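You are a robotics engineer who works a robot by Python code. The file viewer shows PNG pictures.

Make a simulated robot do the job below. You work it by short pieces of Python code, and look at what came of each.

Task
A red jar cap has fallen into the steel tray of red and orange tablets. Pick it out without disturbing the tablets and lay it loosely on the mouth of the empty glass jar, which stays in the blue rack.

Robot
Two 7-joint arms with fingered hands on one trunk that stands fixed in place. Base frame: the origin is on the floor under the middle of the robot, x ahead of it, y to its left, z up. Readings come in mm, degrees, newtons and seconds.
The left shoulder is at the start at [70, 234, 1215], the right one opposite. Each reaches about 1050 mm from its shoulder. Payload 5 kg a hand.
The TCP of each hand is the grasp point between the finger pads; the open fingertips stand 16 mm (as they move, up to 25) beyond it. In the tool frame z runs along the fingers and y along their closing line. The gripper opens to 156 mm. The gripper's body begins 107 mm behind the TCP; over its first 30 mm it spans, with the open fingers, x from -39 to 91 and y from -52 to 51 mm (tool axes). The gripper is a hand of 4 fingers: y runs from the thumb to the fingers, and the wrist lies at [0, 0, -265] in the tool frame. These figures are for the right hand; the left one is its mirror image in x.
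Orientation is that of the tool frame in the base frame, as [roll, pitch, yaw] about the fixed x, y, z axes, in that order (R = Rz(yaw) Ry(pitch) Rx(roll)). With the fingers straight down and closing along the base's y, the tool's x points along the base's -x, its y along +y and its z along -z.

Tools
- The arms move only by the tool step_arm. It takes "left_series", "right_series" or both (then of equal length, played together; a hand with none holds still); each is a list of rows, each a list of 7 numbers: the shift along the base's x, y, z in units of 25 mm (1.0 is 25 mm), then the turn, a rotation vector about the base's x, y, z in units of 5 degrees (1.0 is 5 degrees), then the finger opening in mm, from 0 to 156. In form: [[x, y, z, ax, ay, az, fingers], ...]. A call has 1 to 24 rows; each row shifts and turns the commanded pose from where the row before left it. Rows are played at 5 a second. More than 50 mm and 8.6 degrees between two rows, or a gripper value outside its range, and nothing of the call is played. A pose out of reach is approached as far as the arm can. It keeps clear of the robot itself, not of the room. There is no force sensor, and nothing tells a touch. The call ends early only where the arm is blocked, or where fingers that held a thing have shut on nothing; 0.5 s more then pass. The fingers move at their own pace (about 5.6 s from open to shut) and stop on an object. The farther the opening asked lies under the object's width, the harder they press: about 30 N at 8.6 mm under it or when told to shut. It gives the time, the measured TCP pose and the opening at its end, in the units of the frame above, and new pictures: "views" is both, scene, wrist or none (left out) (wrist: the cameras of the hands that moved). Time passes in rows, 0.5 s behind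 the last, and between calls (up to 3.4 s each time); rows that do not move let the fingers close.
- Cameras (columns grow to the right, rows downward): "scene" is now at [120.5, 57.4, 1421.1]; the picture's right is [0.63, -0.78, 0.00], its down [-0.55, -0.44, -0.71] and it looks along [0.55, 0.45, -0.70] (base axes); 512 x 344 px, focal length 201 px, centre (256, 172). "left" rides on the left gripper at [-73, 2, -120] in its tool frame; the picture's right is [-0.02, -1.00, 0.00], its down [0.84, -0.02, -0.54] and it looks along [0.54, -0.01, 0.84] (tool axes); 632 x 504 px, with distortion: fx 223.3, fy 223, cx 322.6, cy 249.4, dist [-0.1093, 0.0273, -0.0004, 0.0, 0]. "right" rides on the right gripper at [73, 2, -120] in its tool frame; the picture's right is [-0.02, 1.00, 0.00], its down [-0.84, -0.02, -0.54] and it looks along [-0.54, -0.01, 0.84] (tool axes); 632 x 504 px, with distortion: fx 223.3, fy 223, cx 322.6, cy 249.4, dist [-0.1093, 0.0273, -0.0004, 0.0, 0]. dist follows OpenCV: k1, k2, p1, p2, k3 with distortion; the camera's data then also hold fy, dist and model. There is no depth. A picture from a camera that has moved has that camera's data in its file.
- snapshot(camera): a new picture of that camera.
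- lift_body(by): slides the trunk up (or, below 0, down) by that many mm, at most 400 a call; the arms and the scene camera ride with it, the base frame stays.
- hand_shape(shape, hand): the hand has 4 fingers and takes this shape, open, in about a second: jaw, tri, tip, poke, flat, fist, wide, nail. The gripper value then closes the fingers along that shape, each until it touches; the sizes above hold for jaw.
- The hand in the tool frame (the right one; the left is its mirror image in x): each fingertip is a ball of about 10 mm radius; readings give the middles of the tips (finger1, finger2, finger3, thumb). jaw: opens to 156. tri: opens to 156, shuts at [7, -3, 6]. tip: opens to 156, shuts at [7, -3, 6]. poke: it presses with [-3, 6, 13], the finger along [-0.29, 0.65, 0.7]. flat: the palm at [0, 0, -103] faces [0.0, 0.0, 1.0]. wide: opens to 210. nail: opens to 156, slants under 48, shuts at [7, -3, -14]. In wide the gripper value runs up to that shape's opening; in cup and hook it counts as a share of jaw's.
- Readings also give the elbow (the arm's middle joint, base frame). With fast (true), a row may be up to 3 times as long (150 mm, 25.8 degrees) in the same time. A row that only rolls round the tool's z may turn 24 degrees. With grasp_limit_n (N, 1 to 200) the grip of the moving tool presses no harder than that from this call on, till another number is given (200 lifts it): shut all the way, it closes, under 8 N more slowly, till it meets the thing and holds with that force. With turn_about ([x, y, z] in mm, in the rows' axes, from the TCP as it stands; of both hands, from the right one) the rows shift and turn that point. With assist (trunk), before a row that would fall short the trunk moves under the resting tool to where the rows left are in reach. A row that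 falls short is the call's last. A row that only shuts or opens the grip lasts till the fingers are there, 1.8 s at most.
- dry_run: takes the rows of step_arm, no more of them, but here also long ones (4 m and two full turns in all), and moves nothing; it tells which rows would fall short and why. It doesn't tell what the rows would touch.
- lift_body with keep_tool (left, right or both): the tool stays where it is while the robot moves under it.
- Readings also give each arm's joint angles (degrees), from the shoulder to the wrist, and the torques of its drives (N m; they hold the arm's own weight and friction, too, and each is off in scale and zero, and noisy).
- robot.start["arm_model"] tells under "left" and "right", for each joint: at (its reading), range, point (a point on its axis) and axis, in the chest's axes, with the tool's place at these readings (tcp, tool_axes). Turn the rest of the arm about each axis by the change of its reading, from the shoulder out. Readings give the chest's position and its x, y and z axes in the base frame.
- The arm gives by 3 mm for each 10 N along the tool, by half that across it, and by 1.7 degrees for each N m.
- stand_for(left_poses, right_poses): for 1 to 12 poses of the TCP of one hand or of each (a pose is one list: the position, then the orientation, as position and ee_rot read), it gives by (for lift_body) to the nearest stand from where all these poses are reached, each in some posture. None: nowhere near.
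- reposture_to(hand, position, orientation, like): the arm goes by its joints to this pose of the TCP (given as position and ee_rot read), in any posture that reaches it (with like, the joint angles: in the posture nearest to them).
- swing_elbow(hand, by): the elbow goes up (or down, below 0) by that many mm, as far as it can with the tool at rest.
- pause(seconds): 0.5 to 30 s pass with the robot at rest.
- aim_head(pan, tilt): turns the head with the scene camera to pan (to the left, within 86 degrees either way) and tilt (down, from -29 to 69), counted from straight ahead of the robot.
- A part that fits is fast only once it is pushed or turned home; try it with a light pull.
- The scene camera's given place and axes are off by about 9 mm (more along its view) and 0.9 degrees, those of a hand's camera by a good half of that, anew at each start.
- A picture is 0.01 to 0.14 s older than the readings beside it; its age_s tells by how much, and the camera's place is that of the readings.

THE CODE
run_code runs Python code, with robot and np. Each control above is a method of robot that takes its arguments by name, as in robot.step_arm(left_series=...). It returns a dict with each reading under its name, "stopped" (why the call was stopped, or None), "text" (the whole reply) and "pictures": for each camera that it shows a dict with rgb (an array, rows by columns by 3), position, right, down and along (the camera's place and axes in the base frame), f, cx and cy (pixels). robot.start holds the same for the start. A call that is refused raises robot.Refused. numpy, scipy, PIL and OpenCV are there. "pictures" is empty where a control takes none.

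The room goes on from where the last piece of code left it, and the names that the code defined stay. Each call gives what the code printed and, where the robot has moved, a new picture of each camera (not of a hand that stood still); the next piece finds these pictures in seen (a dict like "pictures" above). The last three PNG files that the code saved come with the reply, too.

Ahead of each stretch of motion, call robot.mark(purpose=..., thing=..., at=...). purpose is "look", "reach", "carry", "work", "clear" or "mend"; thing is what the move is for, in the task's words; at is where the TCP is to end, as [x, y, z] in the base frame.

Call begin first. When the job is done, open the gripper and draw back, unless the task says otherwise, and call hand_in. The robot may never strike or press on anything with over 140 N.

Request:
begin()

```text
The code runs in /workdir/runs/start0.
clock: 0.0
left_position: [311.6, 434.5, 1182.3]
left_ee_rot: [180.0, 0.0, 179.9]
left_gripper_width: 155.8
left_shape: jaw
left_fingertips: [[-21.6, 88.3, 6.2], [21.8, 87.5, 5.6], [23.0, -88.0, 6.2], [-21.6, -88.1, 6.2]]
left_joint angles: [55.4, 132.7, -35.2, 122.9, -55.6, 98.8, -85.9]
left_joint torques: [1.77, 9.99, 11.3, -8.38, 1.15, -0.04, -0.22]
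left_elbow: [-98.7, 505.9, 1362.8]
right_position: [616.0, 23.2, 1125.0]
right_ee_rot: [-180.0, 0.0, -180.0]
right_gripper_width: 156.1
right_shape: jaw
right_fingertips: [[21.9, 86.5, 6.0], [-22.1, 87.5, 5.7], [-22.1, -86.8, 5.8], [21.6, -86.3, 5.9]]
right_joint angles: [86.8, 18.4, -63.9, 93.4, 88.2, -115.2, -16.2]
right_joint torques: [36.91, 0.74, 11.28, 3.69, -0.13, 0.22, -0.26]
right_elbow: [410.5, -313.6, 1208.2]
trunk travel left (down, up): [-600.0, 340.0]
chest position: [0.7, -0.2, 1214.4]
chest axes: [[1.0, 0.0004, -0.0001], [-0.0004, 1.0, -0.0002], [0.0001, 0.0002, 1.0]]
head pan, tilt: [39.1, 44.7]
at 0 s; pictures: scene, right, left
```

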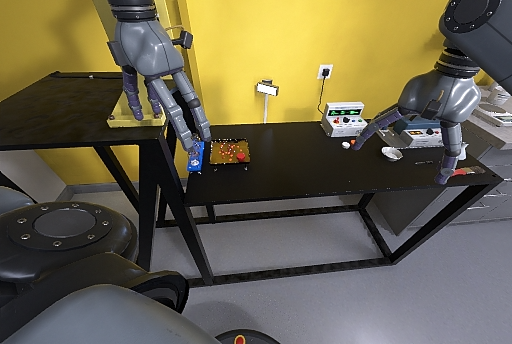

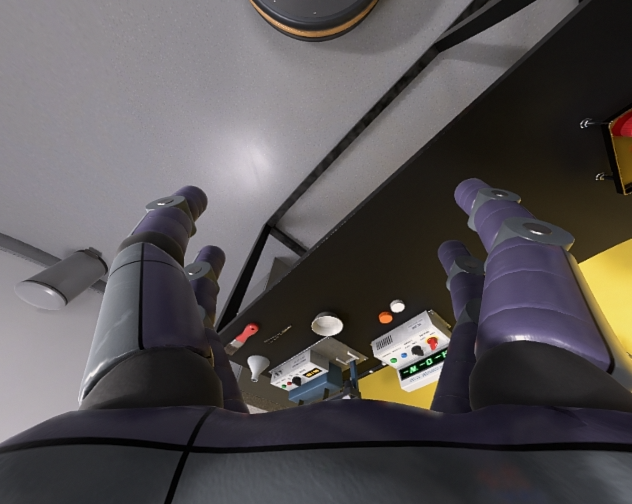

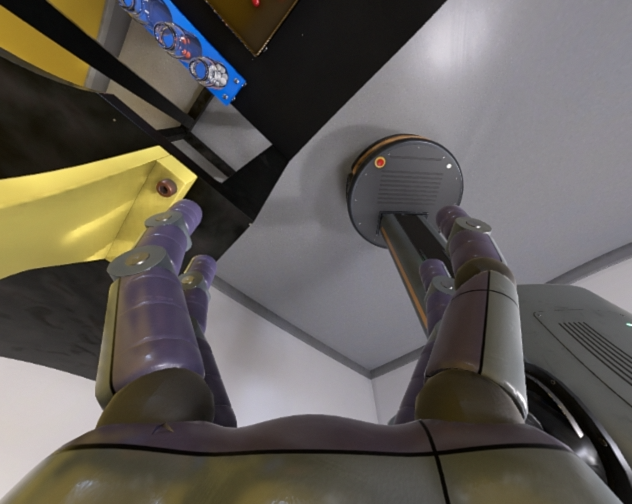

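```python
from PIL import Image
import cv2, json
S=robot.start
print(S.keys())
for k,p in S['pictures'].items():
    print(k,{a:b for a,b in p.items() if a!='rgb'})
print(S['arm_model'])
def crop(p,box,sc,name):
    im=Image.fromarray(np.asarray(p['rgb'],dtype=np.uint8)).crop(box)
    im=im.resize((int(im.width*sc),int(im.height*sc)),Image.BICUBIC); im.save(name)
crop(S['pictures']['scene'],(165,115,285,195),9,'a.png')
crop(S['pictures']['left'],(100,0,320,140),5,'b.png')
crop(S['pictures']['scene'],(0,0,512,344),2.5,'c.png')
```

```text
dict_keys(['stopped', 'text', 'clock', 'left_position', 'left_ee_rot', 'left_gripper_width', 'left_shape', 'left_fingertips', 'left_joint angles', 'left_joint torques', 'left_elbow', 'right_position', 'right_ee_rot', 'right_gripper_width', 'right_shape', 'right_fingertips', 'right_joint angles', 'right_joint torques', 'right_elbow', 'trunk travel left (down, up)', 'chest position', 'chest axes', 'head pan, tilt', 'pictures', 'arm_model'])
scene {'position': array([ 120.5,   57.4, 1421.1]), 'right': array([ 6.306e-01, -7.761e-01,  1.000e-04]), 'down': array([-0.5459, -0.4436, -0.7108]), 'along': array([ 0.5517,  0.4482, -0.7034]), 'f': 200.9, 'cx': 256.0, 'cy': 172.0, 'age_s': 0.033}
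right {'position': array([ 542.1,   26.7, 1243.6]), 'right': array([ 2.150e-02,  9.997e-01, -5.000e-04]), 'down': array([ 0.8383, -0.0177,  0.5449]), 'along': array([ 0.5448, -0.0122, -0.8385]), 'f': 223.3, 'cx': 322.6, 'cy': 249.4, 'fy': 223.0, 'dist': array([-0.1093,  0.0273, -0.0004,  0.    ,  0.    ]), 'model': 'radial', 'age_s': 0.025}
left {'position': array([ 384.7,  436.2, 1303.3]), 'right': array([ 0.0241, -0.9997,  0.0013]), 'down': array([-0.8375, -0.0194,  0.5462]), 'along': array([-0.546 , -0.0143, -0.8376]), 'f': 223.3, 'cx': 322.6, 'cy': 249.4, 'fy': 223.0, 'dist': array([-0.1093,  0.0273, -0.0004,  0.    ,  0.    ]), 'model': 'radial', 'age_s': 0.021}
{'left': {'at': [55.4, 132.7, -35.23, 122.87, -55.64, 98.83, -85.91], 'range': [[-66.0, 170.0], [-23.0, 147.0], [-147.0, 147.0], [2.0, 144.0], [-164.0, 164.0], [-115.0, 115.0], [-172.0, 172.0]], 'point': [[69.9, 156.8, 0.1], [69.9, 233.4, 0.1], [11.0, 310.8, 40.7], [-99.6, 504.4, 149.6], [32.7, 522.2, 188.7], [311.2, 434.3, 232.9], [311.2, 434.3, 177.9]], 'axis': [[0.0, -1.0, -0.0002], [0.5677, -0.0001, 0.8232], [0.5583, -0.7348, -0.3852], [0.1666, 0.5541, -0.8156], [-0.9856, 0.0703, -0.1536], [0.0711, 0.9975, 0.0001], [-0.0002, -0.0001, 1.0]], 'slides': [False, False, False, False, False, False, False], 'tcp': [311.2, 434.3, -31.8], 'tool_axes': [[-1.0, -0.0002, -0.0002], [-0.0002, 1.0, 0.0001], [0.0002, 0.0001, -1.0]]}, 'right': {'at': [86.75, 18.4, -63.92, 93.35, 88.15, -115.17, -16.19], 'range': [[-66.0, 170.0], [-23.0, 147.0], [-147.0, 147.0], [2.0, 144.0], [-164.0, 164.0], [-115.0, 115.0], [-172.0, 172.0]], 'point': [[69.9, -157.2, 0.1], [69.9, -233.8, 0.0], [169.7, -267.1, -5.6], [412.9, -316.7, -5.0], [478.6, -207.9, 51.6], [616.1, 23.0, 173.9], [616.2, 23.0, 118.9]], 'axis': [[0.0, -1.0, -0.0002], [-0.0566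, 0.0002, -0.9984], [0.9474, -0.3156, -0.0537], [-0.0877, -0.4173, 0.9045], [0.2519, 0.8692, 0.4254], [0.9604, -0.2785, 0.0003], [0.0003, 0.0001, -1.0]], 'slides': [False, False, False, False, False, False, False], 'tcp': [616.2, 23.1, -90.7], 'tool_axes': [[-1.0, -0.0003, -0.0003], [-0.0003, 1.0, 0.0001], [0.0003, 0.0001, -1.0]]}}
at 0 s; pictures: a.png, b.png, c.png
```

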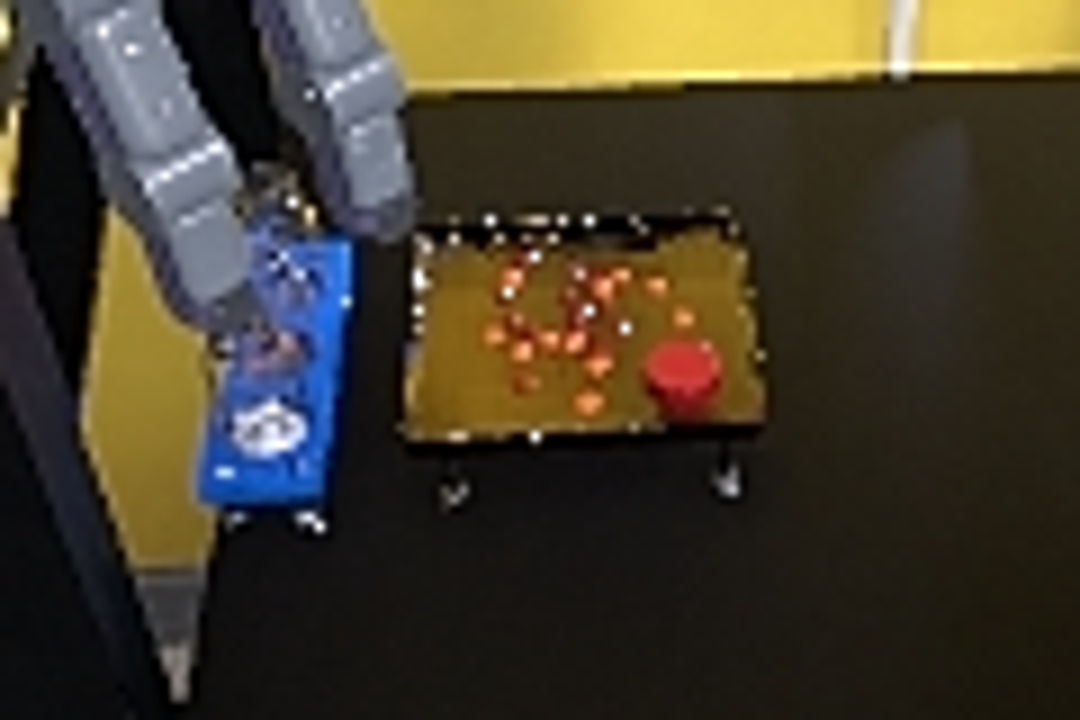

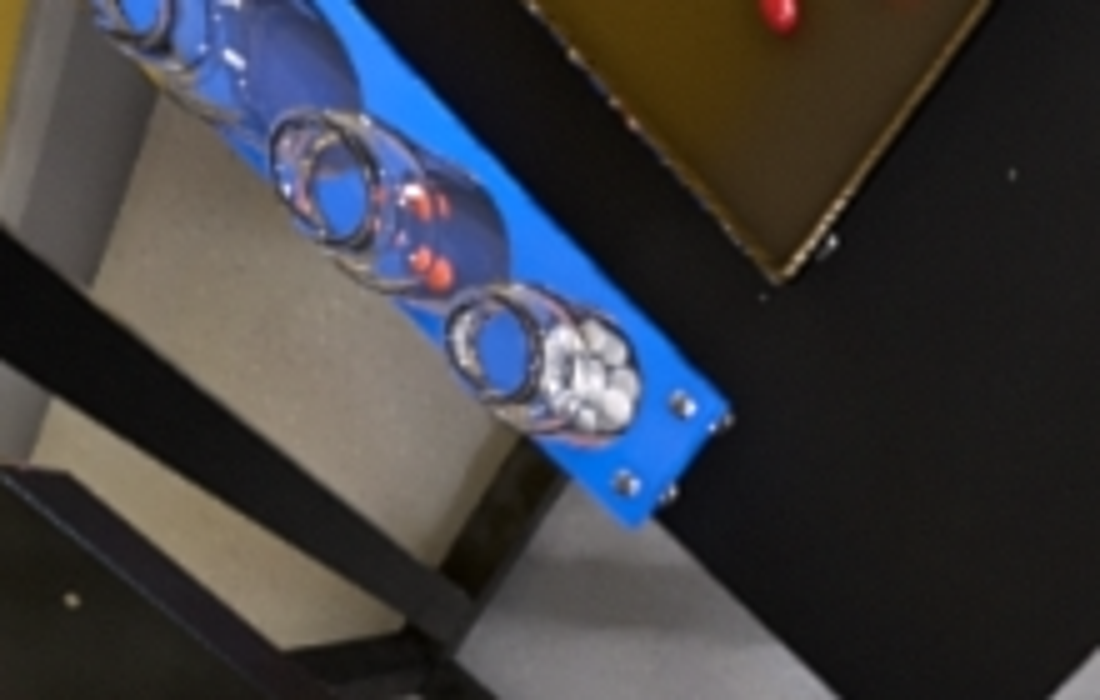

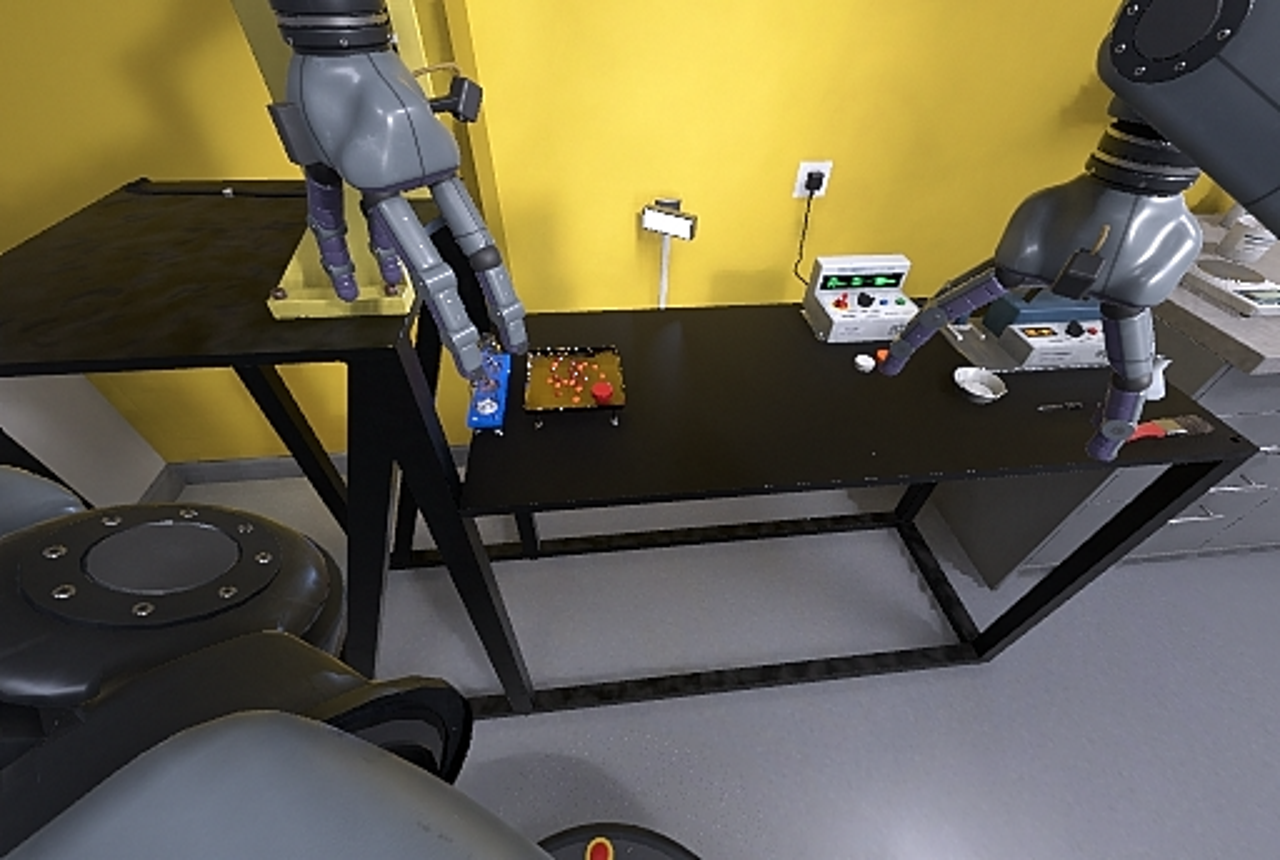

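```python
from scipy.spatial.transform import Rotation as Rot
np.set_printoptions(precision=2,suppress=True)
def ray(p,u,v):
    if 'dist' in p:
        K=np.array([[p['f'],0,p['cx']],[0,p['fy'],p['cy']],[0,0,1]])
        x,y=cv2.undistortPointsIter(np.array([[[u,v]]],float),K,np.array(p['dist'],float),None,None,(3,100,1e-9))[0,0]
    else:
        x=(u-p['cx'])/p['f'];y=(v-p['cy'])/p['f']
    d=np.array(p['along'])+x*np.array(p['right'])+y*np.array(p['down'])
    return np.array(p['position'],float),d/np.linalg.norm(d)
def proj(p,X):
    X=np.atleast_2d(np.array(X,float))-p['position']
    c=np.c_[X@p['right'],X@p['down'],X@p['along']]
    if 'dist' in p:
        K=np.array([[p['f'],0,p['cx']],[0,p['fy'],p['cy']],[0,0,1]])
        return cv2.projectPoints(c,np.zeros(3),np.zeros(3),K,np.array(p['dist'],float))[0][:,0]
    return np.c_[p['cx']+p['f']*c[:,0]/c[:,2],p['cy']+p['f']*c[:,1]/c[:,2]]
def tri(*obs):
    A=np.zeros((3,3));b=np.zeros(3);R=[]
    for p,u,v in obs:
        o,d=ray(p,u,v);M=np.eye(3)-np.outer(d,d);A+=M;b+=M@o;R.append((o,M))
    X=np.linalg.solve(A,b)
    return X,[round(float(np.linalg.norm(M@(X-o))),1) for o,M in R]
def onz(p,u,v,z):
    o,d=ray(p,u,v);return o+d*(z-o[2])/d[2]
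P0=S['pictures'];sc,L0,R0=P0['scene'],P0['left'],P0['right']
print('tray near-left',tri((sc,209.4,163),(L0,256,55.2)))
print('rack near-right',tri((sc,200.4,168.4),(L0,245.5,80.5)))
print('rack near-left',tri((sc,186.5,168.6),(L0,226,105)))
crop(R0,(552,90,632,210),8,'a.png')
crop(L0,(0,0,330,300),3.5,'b.png')
```

```text
tray near-left (array([444.96, 532.22, 924.79]), [7.9, 7.9])
rack near-right (array([417.93, 557.54, 901.1 ]), [7.8, 7.8])
rack near-left (array([384.28, 594.09, 901.89]), [9.1, 9.1])
at 0 s; pictures: a.png, b.png
```

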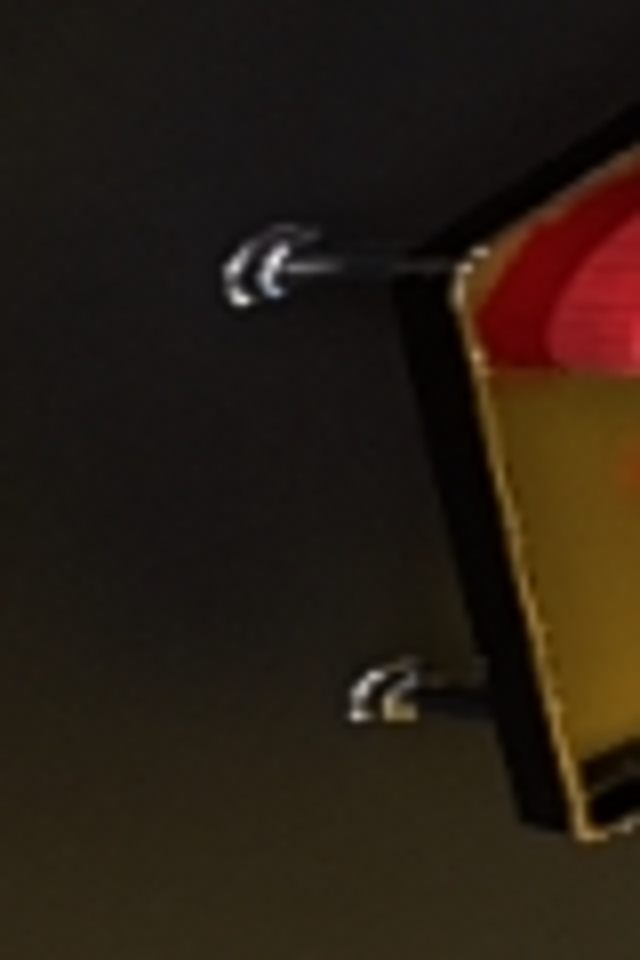

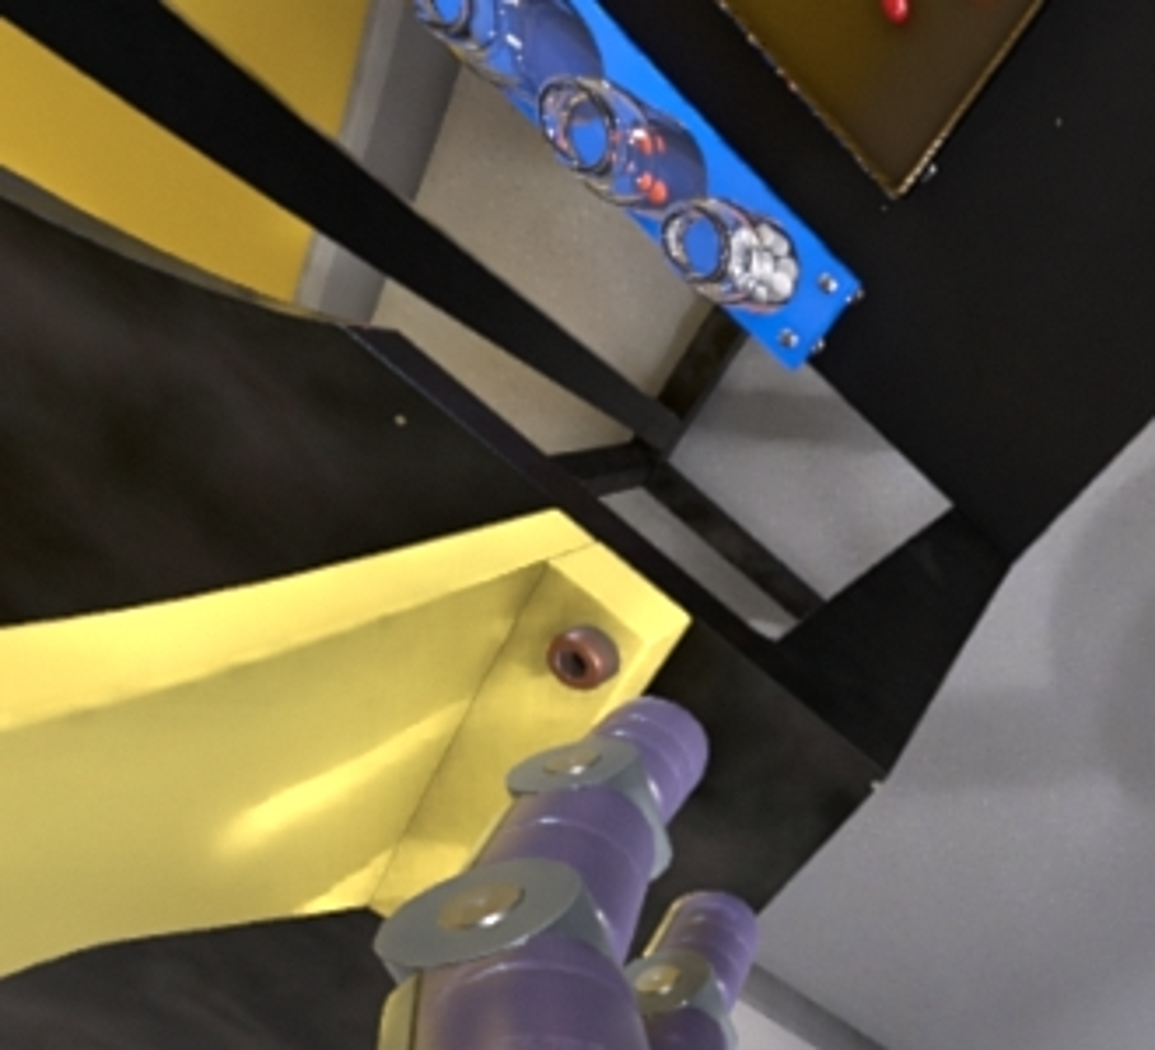

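```python
print('tray near-right',tri((sc,249.8,161.3),(R0,609,123)))
print('tray far-right',tri((sc,246.5,138),(R0,624.6,194.3)))
print('foot near-right',tri((sc,245.4,168),(R0,585,123.5)))
print('side table corner',tri((sc,159,138),(L0,251,225)))
print('yellow base corner',tri((sc,162.8,126),(L0,197,176.5)))
print('bolt',tri((sc,156,116),(L0,165,188)))
for z in (910,925,940):
    print(z,'cap',onz(sc,240.4,155.2,z),'corners',[onz(sc,*q,z) for q in[(209.4,163),(249.8,161.3),(246.5,138),(211,139.5)]])
for z in (920,940,960):
    print(z,[onz(L0,*q,z) for q in [(198.4,68),(164.5,36),(126,0)]])
```

```text
tray near-right (array([556.19, 441.67, 902.37]), [1.9, 1.9])
tray far-right (array([664.07, 552.53, 901.4 ]), [3.2, 3.2])
foot near-right (array([557.22, 467.6 , 849.94]), [2.2, 2.2])
side table corner (array([ 291.63,  499.94, 1129.72]), [4.5, 4.5])
yellow base corner (array([ 331.82,  542.46, 1126.73]), [7.3, 7.3])
bolt (array([ 330.03,  557.03, 1150.82]), [7.6, 7.6])
910 cap [555.74 490.4  910.  ] corners [array([447.66, 550.63, 910.  ]), array([551.56, 438.13, 910.  ]), array([658.91, 548.22, 910.  ]), array([553.71, 660.02, 910.  ])]
925 cap [542.96 477.69 925.  ] corners [array([438.06, 536.15, 925.  ]), array([538.91, 426.95, 925.  ]), array([643.11, 533.82, 925.  ]), array([541.  , 642.33, 925.  ])]
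940 cap [530.19 464.98 940.  ] corners [array([428.46, 521.67, 940.  ]), array([526.25, 415.78, 940.  ]), array([627.31, 519.41, 940.  ]), array([528.28, 624.65, 940.  ])]
920 [array([438.85, 613.64, 920.  ]), array([474.05, 651.39, 920.  ]), array([503.84, 686.  , 920.  ])]
940 [array([436.02, 604.38, 940.  ]), array([469.39, 640.16, 940.  ]), array([497.62, 672.97, 940.  ])]
960 [array([433.2 , 595.12, 960.  ]), array([464.72, 628.93, 960.  ]), array([491.4 , 659.93, 960.  ])]
at 0 s; pictures: none, as the robot has not moved
```

```python
from scipy.spatial.transform import Slerp
a=np.radians(46);V=np.array([np.cos(a),np.sin(a),0]);U=np.array([np.sin(a),-np.cos(a),0]);Z=np.array([0,0,1.])
def uv(X): X=np.array(X,float);return np.stack([X@U,X@V,X[...,2]],-1)
for n,q,z in [('corner',(251,225),1127),('edge far',(98,93),1127),('base corner',(197,176.5),1127),('flange',(158,146),1135),('flange front',(155,160),1135)]:
    print(n,onz(L0,*q,z),uv(onz(L0,*q,z)))
print('jars',[uv(onz(L0,*q,945)) for q in [(198.4,68),(164.5,36),(126,0)]])
print('cap',uv([555,490,910]),'hand',uv(S['left_position']),uv([333,522,1176]),uv([290,522,1176]),'elbow',uv(S['left_elbow']),'shoulder',uv([70,234,1215]))
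def Rof(rpy): return Rot.from_euler('xyz',rpy,degrees=True)
def Rtool(yaw,tilt,axis=V):
    # fingers down with given yaw, then leaned about axis (V: fingers point toward -U)
    return Rot.from_rotvec(np.radians(tilt)*np.array(axis))*Rof([180,0,yaw])
print(Rtool(136,25).as_matrix())
def rows_from(poses,p0,R0_):
    rows=[];p=np.array(p0,float);R=R0_
    for q,Rq,g in poses:
        rows.append([*((np.array(q)-p)/25),*(np.degrees((Rq*R.inv()).as_rotvec())/5),g]);p=np.array(q,float);R=Rq
    return [[float(x) for x in r] for r in rows]
def ease(t): return t*t*(3-2*t)
def line(p0,Ra,p1,Rb,g0,g1,n,rpow=1.0):
    sl=Slerp([0,1],Rot.concatenate([Ra,Rb]));out=[]
    for i in range(1,n+1):
        s=ease(i/n);out.append((np.array(p0)*(1-s)+np.array(p1)*s,sl(s**rpow),g0+(g1-g0)*i/n))
    return out
cp=np.array(S['left_position']);cR=Rof(S['left_ee_rot'])
p1=np.array([520,445,1110.]);R1=Rtool(140,0)
rows=rows_from(line(cp,cR,p1,R1,156,156,10,1.2),cp,cR)
r=robot.dry_run(left_series=rows);print(r['text'])
poses=[(p1,R1,156),([555,490,915],Rtool(136,22),40),([545,520,1000],Rtool(136,22),40),([497,672,990],Rtool(136,22),40),([497,672,955],Rtool(136,22),40)]
r=robot.dry_run(left_series=rows_from(poses,cp,cR));print(r)
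```

```text
corner [ 294.23  497.5  1127.  ] [-133.94  562.26 1127.  ]
edge far [ 396.5   593.11 1127.  ] [-126.79  702.08 1127.  ]
base corner [ 337.61  536.09 1127.  ] [-129.54  620.16 1127.  ]
flange [ 362.65  556.06 1135.  ] [-125.4   651.91 1135.  ]
flange front [ 352.76  561.95 1135.  ] [-136.61  649.29 1135.  ]
jars [array([-105.09,  735.49,  945.  ]), array([-105.93,  783.73,  945.  ]), array([-108.38,  826.35,  945.  ])]
cap [ 58.85 738.01 910.  ] hand [ -77.68  529.01 1182.3 ] [-123.07  606.82 1176.  ] [-154.    576.95 1176.  ] elbow [-422.43  295.35 1362.8 ] shoulder [-112.2   216.95 1215.  ]
[[-0.65  0.69 -0.3 ]
 [ 0.63  0.72  0.29]
 [ 0.42  0.   -0.91]]
every row is in reach
left fingertips at the last pose, as now bent (base frame): [[593.0, 499.0, 1104.0], [559.0, 527.0, 1104.0], [446.0, 392.0, 1104.0], [480.0, 363.0, 1104.0]]
{'stopped': None, 'text': 'every row is in reach\nleft fingertips at the last pose, as now bent (base frame): [[571.0, 723.0, 942.0], [541.0, 751.0, 958.0], [419.0, 624.0, 958.0], [449.0, 596.0, 941.0]]', 'every row is in reach': '', 'left fingertips at the last pose, as now bent (base frame)': [[571.0, 723.0, 942.0], [541.0, 751.0, 958.0], [419.0, 624.0, 958.0], [449.0, 596.0, 941.0]], 'pictures': {}}
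at 0 s; pictures: scene
```

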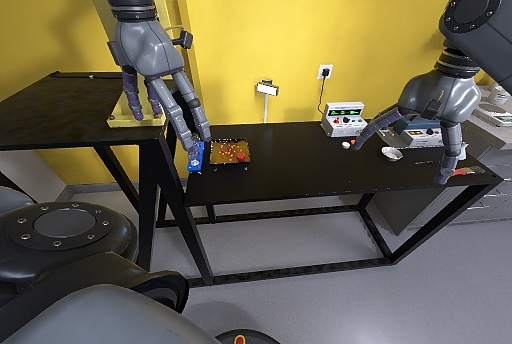

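```python
def cropg(p,box,sc,name,g=1.0):
    A=(255*(np.asarray(p['rgb'],float)/255)**g).astype(np.uint8)
    im=Image.fromarray(A).crop(box)
    im=im.resize((int(im.width*sc),int(im.height*sc)),Image.BICUBIC); im.save(name)
cropg(sc,(60,0,260,200),5.5,'a.png',0.7)
cropg(L0,(0,0,330,400),3,'b.png',0.7)
```

```text
at 0 s; pictures: a.png, b.png
```

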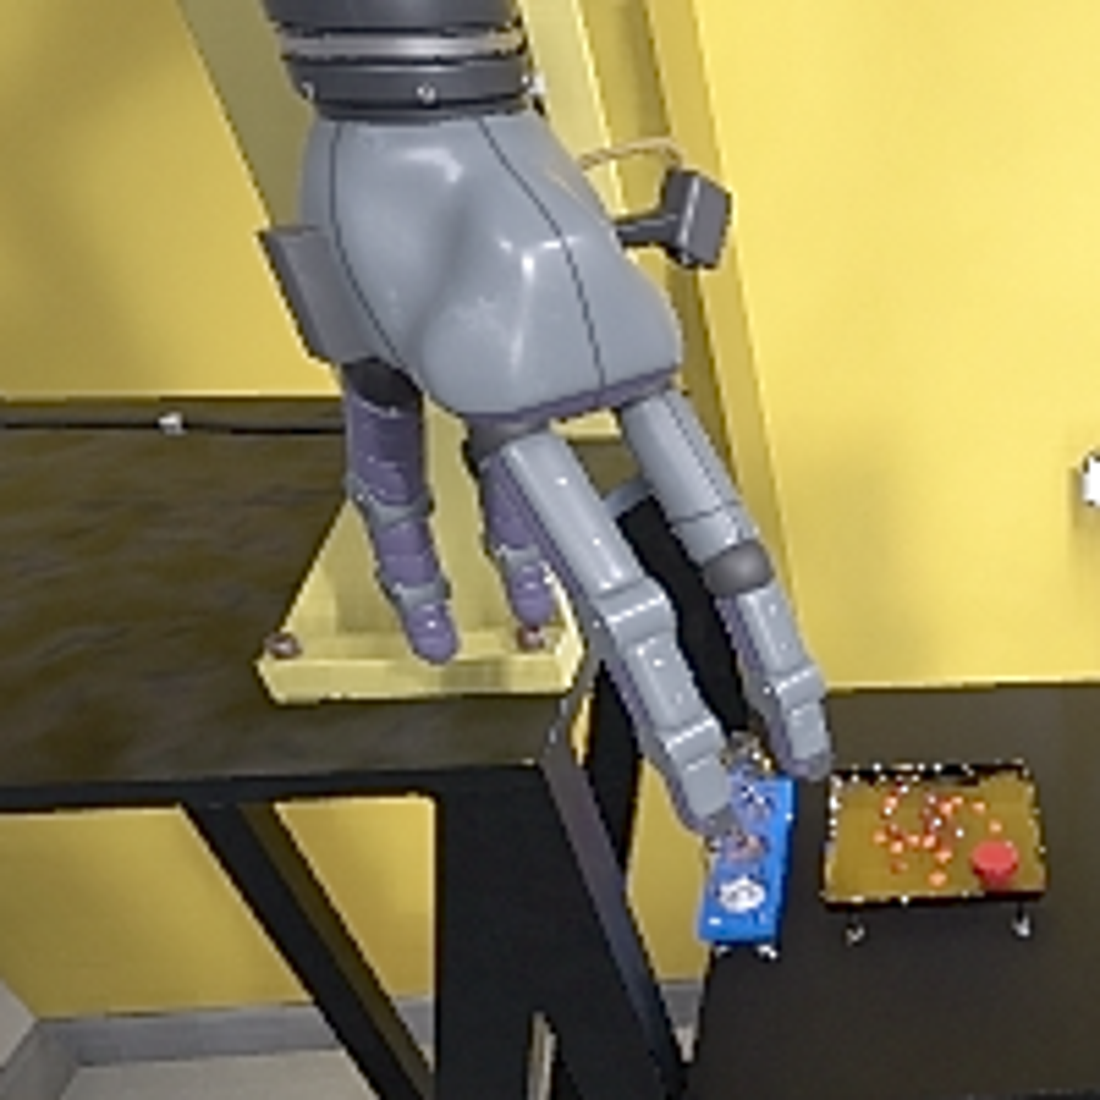

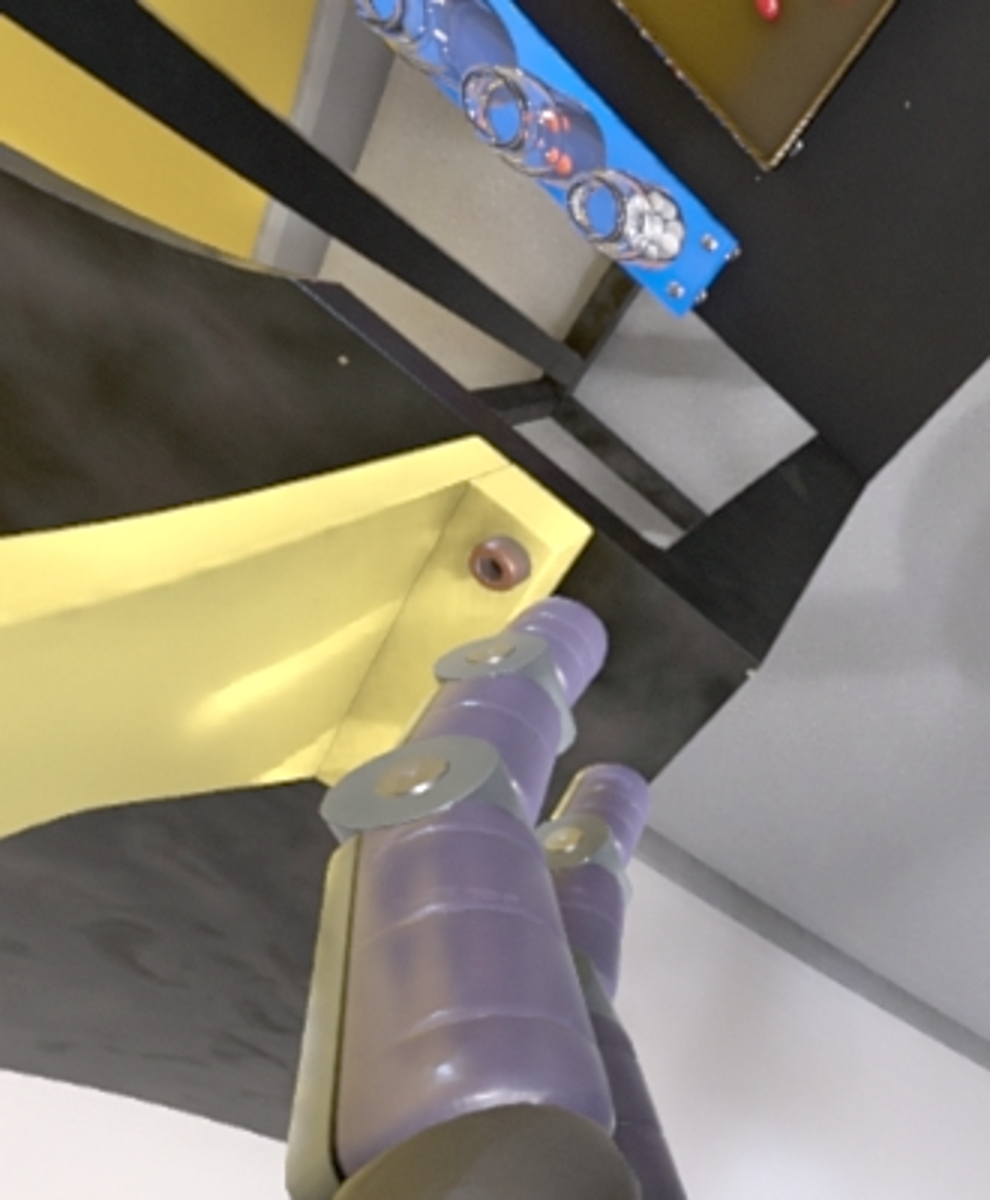

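```python
robot.mark(purpose="look",thing="space above the blue rack",at=S['left_position'])
r=robot.aim_head(pan=46,tilt=18);print(r['text'])
sc1=r['pictures']['scene']
cropg(sc1,(0,0,512,344),2.5,'a.png',0.8)
```

```text
clock: 1.3
left_position: [311.8, 434.7, 1182.1]
left_ee_rot: [180.0, 0.0, 179.9]
left_gripper_width: 155.8
left_shape: jaw
left_fingertips: [[-21.6, 88.3, 6.2], [21.8, 87.5, 5.6], [23.0, -88.0, 6.2], [-21.6, -88.1, 6.2]]
left_joint angles: [55.4, 132.7, -35.3, 122.9, -55.7, 98.8, -85.9]
left_joint torques: [1.37, 10.06, 11.65, -8.34, 1.16, -0.01, -0.21]
left_elbow: [-98.7, 505.9, 1362.8]
right_position: [616.2, 23.1, 1124.8]
right_ee_rot: [-180.0, 0.0, -180.0]
right_gripper_width: 156.1
right_shape: jaw
right_fingertips: [[21.9, 86.5, 6.0], [-22.1, 87.5, 5.7], [-22.1, -86.8, 5.8], [21.6, -86.3, 5.9]]
right_joint angles: [86.8, 18.4, -63.9, 93.3, 88.1, -115.2, -16.2]
right_joint torques: [36.67, -0.46, 12.1, 3.41, -0.26, 0.28, -0.36]
right_elbow: [410.5, -313.6, 1208.2]
trunk travel left (down, up): [-600.0, 340.0]
chest position: [0.8, -0.2, 1214.4]
chest axes: [[1.0, 0.0, -0.0001], [0.0, 1.0, -0.0002], [0.0001, 0.0002, 1.0]]
head pan, tilt: [46.0, 18.0]
at 1 s; pictures: scene, a.png
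```

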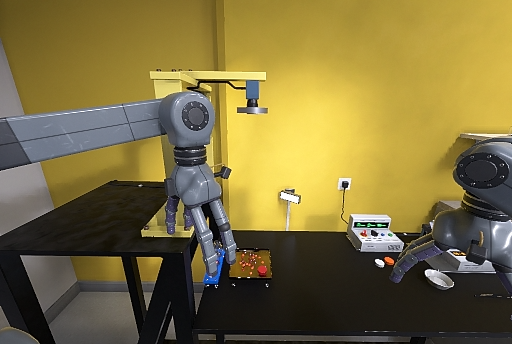

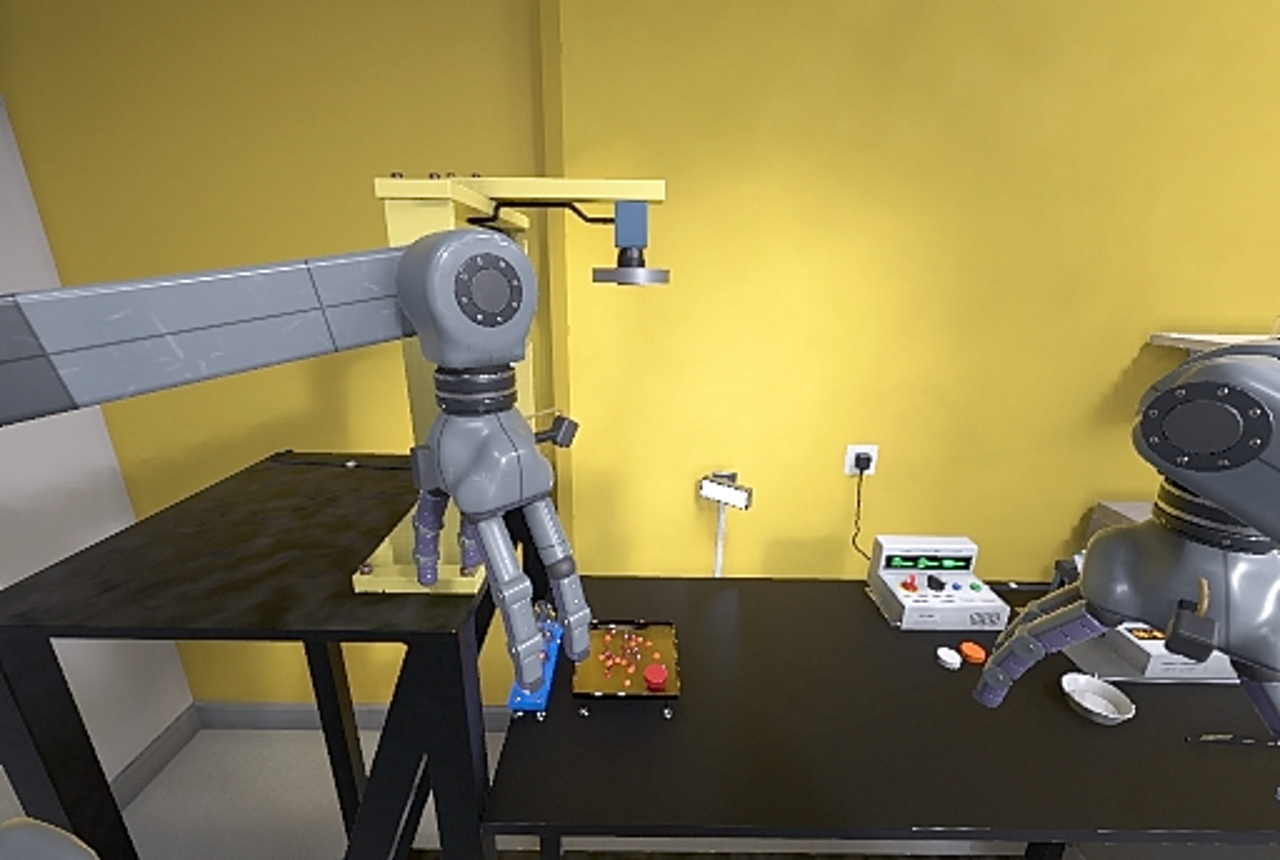

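```python
print({a:b for a,b in sc1.items() if a!='rgb'})
def onv(p,u,v,vv):
    o,d=ray(p,u,v);return o+d*(vv-o@V)/(d@V)
def onu(p,u,v,uu):
    o,d=ray(p,u,v);return o+d*(uu-o@U)/(d@U)
k=2.5
for n,q,vv in [('ring L',(592,275),780),('ring R',(670,280),780),('ring bottom',(630,286),820),('arm end',(665,198),760),('top plate FL',(375,195),630),('top plate FR',(450,195),630),('pillar TL',(385,200),640),('pillar TR',(455,205),640),('base FL',(355,592),620),('base FR',(477,594),620)]:
    print(n,uv(onv(sc1,q[0]/k,q[1]/k,vv)))
for n,q,z in [('base FL',(355,592),1127),('base FR',(477,594),1127),('corner',(458,630),1127),('tray NL',(572,695),905),('tray NR',(680,695),905),('tray FR',(675,621),905),('cap',(655,674),915)]:
    print(n,uv(onz(sc1,q[0]/k,q[1]/k,z)))
cropg(sc1,(130,50,290,170),7,'a.png',0.8)
cropg(sc1,(190,220,290,300),10,'b.png',0.8)
AM=S['arm_model']['left']
def fk(q,chest=(0.8,-0.2,1214.4)):
    T=np.eye(4);pts=[]
    for i in range(7):
        ax=np.array(AM['axis'][i]);ax=ax/np.linalg.norm(ax);pt=np.array(AM['point'][i])
        pts.append((T@np.r_[pt,1])[:3]+chest)
        Rm=Rot.from_rotvec(ax*np.radians(q[i]-AM['at'][i])).as_matrix()
        Ti=np.eye(4);Ti[:3,:3]=Rm;Ti[:3,3]=pt-Rm@pt;T=T@Ti
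    tcp=(T@np.r_[AM['tcp'],1])[:3]+chest
    return tcp,Rot.from_matrix(T[:3,:3]@np.array(AM['tool_axes']).T),np.array(pts)
print(fk(S['left_joint angles'])[0],uv(fk(S['left_joint angles'])[2]))
```

```text
{'position': array([ 123.5,   76.1, 1467.7]), 'right': array([ 0.72, -0.69,  0.  ]), 'down': array([-0.21, -0.22, -0.95]), 'along': array([ 0.66,  0.68, -0.31]), 'f': 200.9, 'cx': 256.0, 'cy': 172.0, 'age_s': 0.039}
ring L [ -22.22  780.   1458.24]
ring R [  72.79  780.   1452.41]
ring bottom [  23.19  820.   1443.97]
arm end [  64.36  760.   1541.51]
top plate FL [-199.54  630.   1528.45]
top plate FR [-132.85  630.   1528.46]
pillar TL [-195.93  640.   1525.54]
pillar TR [-132.71  640.   1521.37]
base FL [-283.34  620.   1120.99]
base FR [-146.85  620.   1118.32]
base FL [-277.8   611.69 1127.  ]
base FR [-142.31  608.09 1127.  ]
corner [-143.38  550.77 1127.  ]
tray NL [-57.76 687.42 905.  ]
tray NR [ 91.47 687.37 905.  ]
tray FR [ 94.72 839.83 905.  ]
cap [ 57.62 714.63 915.  ]
[ 312.09  433.71 1182.67] [[ -57.93  161.76 1214.5 ]
 [-111.14  216.86 1214.5 ]
 [-207.27  231.62 1255.1 ]
 [-421.31  294.05 1364.01]
 [-338.44  398.69 1403.13]
 [ -76.95  528.74 1447.37]
 [ -76.92  528.75 1392.37]]
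at 1 s; pictures: a.png, b.png
```

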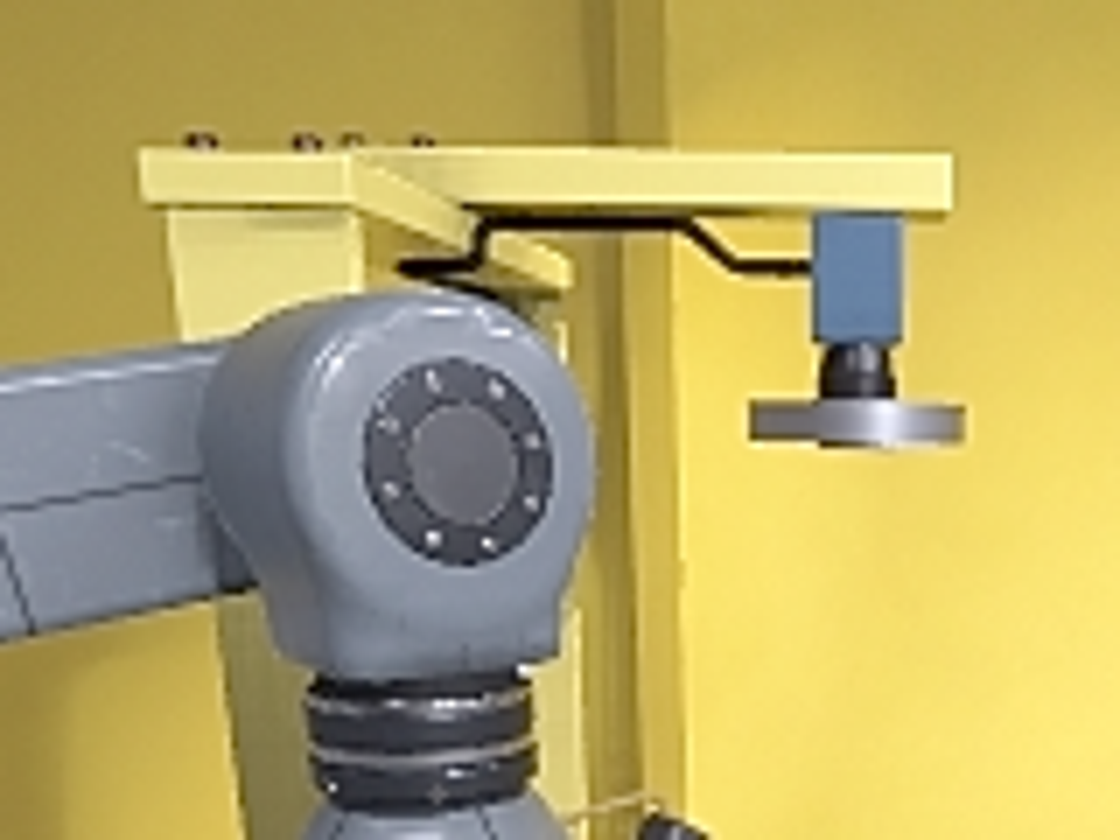

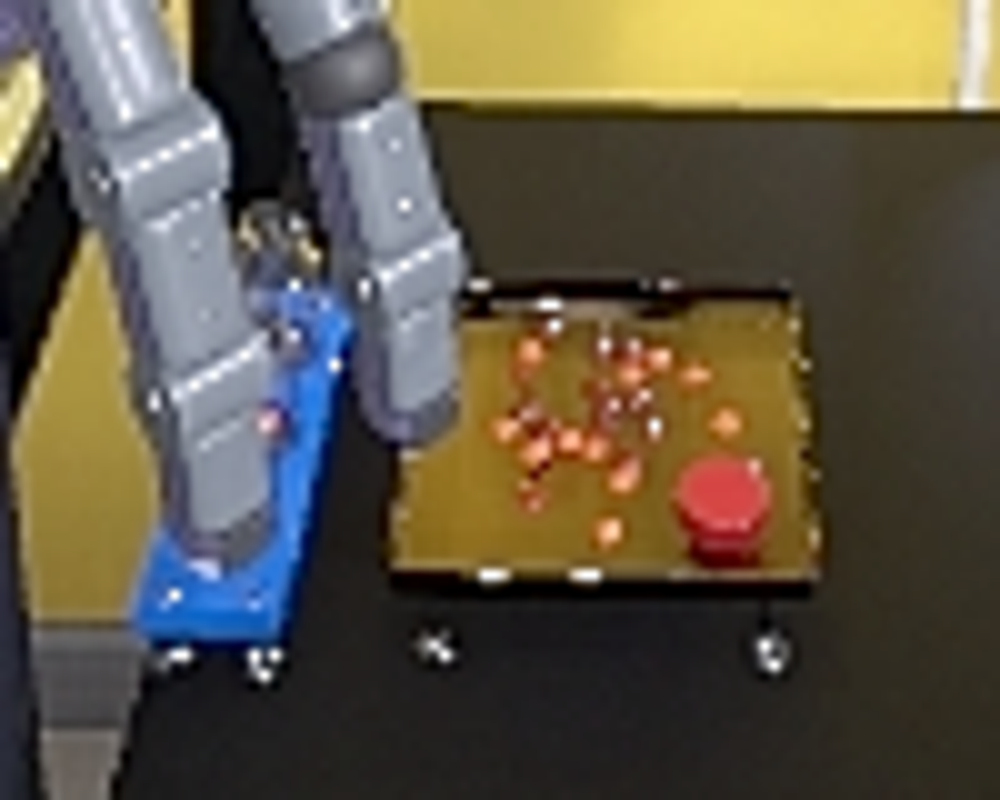

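```python
from scipy.optimize import least_squares
def B(u,v,z): return u*U+v*V+z*Z
def Rg(yaw,tilt): # lean about tool y so that the wrist goes toward the camera side (-x)
    return Rof([180,0,yaw])*Rot.from_euler('y',tilt,degrees=True)
print(uv(Rg(91,28).as_matrix().T))
lo=np.array(AM['range'])[:,0];hi=np.array(AM['range'])[:,1]
def swivel(pts):
    s,e,w=pts[1],pts[3],pts[5];n=(w-s)/np.linalg.norm(w-s);d=-Z-(-Z@n)*n;d/=np.linalg.norm(d);o=np.cross(n,d)
    return np.degrees(np.arctan2((e-s)@o,(e-s)@d))
def ik(p,R,sw,q0,cz=1214.4):
    def f(q):
        t,Rr,pts=fk(q,(0.8,-0.2,cz))
        return np.r_[t-p,np.degrees((Rr*R.inv()).as_rotvec())*5,(swivel(pts)-sw)*0.3]
    s=least_squares(f,np.clip(q0,lo+1,hi-1),bounds=(lo,hi));return s.x,np.linalg.norm(s.fun[:6])
q0=np.array(S['left_joint angles']);print('swivel now',swivel(fk(q0)[2]))
for cz in (1214.4,1350,1450):
  for n,p,R in [('pre',B(70,690,1020),Rg(88,28)),('pick',B(58,720,905),Rg(88,28)),('overjar',B(-108,826,990),Rg(96,28)),('jar',B(-108,826,950),Rg(96,28))]:
    for sw in (-15,0,25):
        q,e=ik(p,R,sw,[40,40,-20,90,30,90,140],cz);pts=fk(q,(0.8,-0.2,cz))[2]
        print(cz,n,sw,q.round(0),round(e,1),'elbow',uv(pts[3]).round(0),'wrist',uv(pts[5]).round(0))
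```

```text
[[-0.62  0.62  0.47]
 [ 0.71  0.71  0.  ]
 [-0.33  0.33 -0.88]]
swivel now 106.60734853273183
1214.4 pre -15 [ 34. -20.  26. 127. 113. 115. 112.] 0.4 elbow [116. 286. 954.] wrist [ 153.  597. 1253.]
1214.4 pre 0 [ 34. -20.  25. 127. 113. 115. 112.] 0.8 elbow [116. 286. 953.] wrist [ 153.  597. 1253.]
1214.4 pre 25 [ 34. -20.  25. 127. 113. 115. 112.] 1.4 elbow [115. 286. 952.] wrist [ 153.  597. 1253.]
1214.4 pick -15 [ 20. -10.  27. 120. 134. 111. 127.] 0.0 elbow [ 25. 288. 897.] wrist [ 141.  628. 1139.]
1214.4 pick 0 [ 18.  -3.  24. 120. 141. 115. 131.] 0.3 elbow [ -9. 308. 889.] wrist [ 141.  627. 1138.]
1214.4 pick 25 [ 18.  -3.  24. 120. 141. 115. 132.] 1.4 elbow [-12. 308. 888.] wrist [ 141.  627. 1138.]
1214.4 overjar -15 [ 35.   7.  44. 110. 135. 113. 114.] 0.0 elbow [  0. 415. 945.] wrist [ -13.  746. 1224.]
1214.4 overjar 0 [ 32.  10.  42. 110. 140. 115. 117.] 0.4 elbow [-24. 420. 939.] wrist [ -13.  746. 1223.]
1214.4 overjar 25 [ 32.  11.  42. 110. 140. 115. 117.] 1.5 elbow [-26. 420. 938.] wrist [ -13.  746. 1223.]
1214.4 jar -15 [ 31.   5.  45. 110. 137. 109. 117.] 0.0 elbow [ -4. 396. 930.] wrist [ -13.  746. 1184.]
1214.4 jar 0 [ 24.  15.  40. 108. 150. 115. 126.] 0.0 elbow [-75. 409. 921.] wrist [ -13.  746. 1184.]
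1214.4 jar 25 [ 24.  16.  40. 108. 151. 115. 126.] 1.5 elbow [-80. 409. 920.] wrist [ -13.  746. 1183.]
1350 pre -15 [ 15. -12.  24. 123. 135. 111. 130.] 0.0 elbow [  15.  258. 1023.] wrist [ 153.  598. 1254.]
1350 pre 0 [ 13.  -4.  21. 122. 141. 115. 135.] 0.3 elbow [ -22.  282. 1015.] wrist [ 153.  598. 1253.]
1350 pre 25 [ 13.  -4.  21. 122. 142. 115. 135.] 1.4 elbow [ -25.  283. 1014.] wrist [ 153.  597. 1253.]
1350 pick -15 [ 10. -11.  29. 112. 141.  97. 137.] 0.0 elbow [  -8.  242. 1013.] wrist [ 141.  628. 1139.]
1350 pick 0 [  6.   1.  22. 110. 152. 103. 146.] 0.0 elbow [ -74.  278. 1005.] wrist [ 141.  628. 1139.]
1350 pick 25 [  4.  13.  16. 109. 164. 106. 156.] 0.3 elbow [-131.  319. 1013.] wrist [ 141.  628. 1139.]
1350 overjar -15 [ 25.   1.  48. 106. 142.  99. 122.] 0.0 elbow [ -13.  354. 1040.] wrist [ -13.  746. 1224.]
1350 overjar 0 [ 17.  11.  42. 105. 154. 105. 131.] 0.0 elbow [ -83.  366. 1032.] wrist [ -13.  746. 1224.]
1350 overjar 25 [ 12.  20.  37. 103. 164. 108. 139.] 0.3 elbow [-139.  379. 1038.] wrist [ -12.  746. 1224.]
1350 jar -15 [ 22.  -0.  49. 104. 143.  95. 125.] 0.0 elbow [ -17.  341. 1033.] wrist [ -13.  746. 1184.]
1350 jar 0 [ 15.   9.  42. 102. 155. 100. 134.] 0.0 elbow [ -86.  352. 1025.] wrist [ -13.  746. 1184.]
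1350 jar 25 [ 10.  18.  37. 101. 164. 103. 141.] 0.3 elbow [-139.  364. 1031.] wrist [ -12.  746. 1184.]
1450 pre -15 [  8. -13.  25. 117. 140. 100. 138.] 0.0 elbow [ -12.  224. 1111.] wrist [ 153.  598. 1254.]
1450 pre 0 [  4.   0.  19. 115. 151. 106. 147.] 0.0 elbow [ -77.  266. 1102.] wrist [ 153.  598. 1254.]
1450 pre 25 [  3.  13.  13. 113. 164. 110. 158.] 0.2 elbow [-137.  313. 1111.] wrist [ 153.  598. 1254.]
1450 pick -15 [  7. -11.  31. 102. 144.  85. 144.] 0.0 elbow [ -23.  229. 1109.] wrist [ 141.  628. 1139.]
1450 pick 0 [  3.   0.  22. 100. 154.  91. 152.] 0.0 elbow [ -84.  261. 1101.] wrist [ 141.  628. 1139.]
1450 pick 25 [  1.  12.  15.  99. 164.  94. 161.] 0.3 elbow [-138.  301. 1108.] wrist [ 141.  628. 1139.]
1450 overjar -15 [ 20.  -1.  51.  99. 145.  89. 128.] 0.0 elbow [ -23.  325. 1126.] wrist [ -13.  746. 1224.]
1450 overjar 0 [ 12.   8.  43.  98. 155.  94. 137.] 0.0 elbow [ -89.  335. 1118.] wrist [ -13.  746. 1224.]
1450 overjar 25 [  8.  16.  37.  96. 164.  96. 144.] 0.4 elbow [-140.  347. 1123.] wrist [ -12.  746. 1224.]
1450 jar -15 [ 19.  -2.  51.  96. 145.  84. 130.] 0.0 elbow [ -26.  318. 1123.] wrist [ -13.  746. 1184.]
1450 jar 0 [ 11.   7.  43.  94. 156.  89. 139.] 0.0 elbow [ -91.  327. 1116.] wrist [ -13.  746. 1184.]
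1450 jar 25 [  7.  15.  37.  93. 164.  91. 146.] 0.4 elbow [-140.  340. 1121.] wrist [ -12.  746. 1184.]
at 1 s; pictures: none, as the robot has not moved
```

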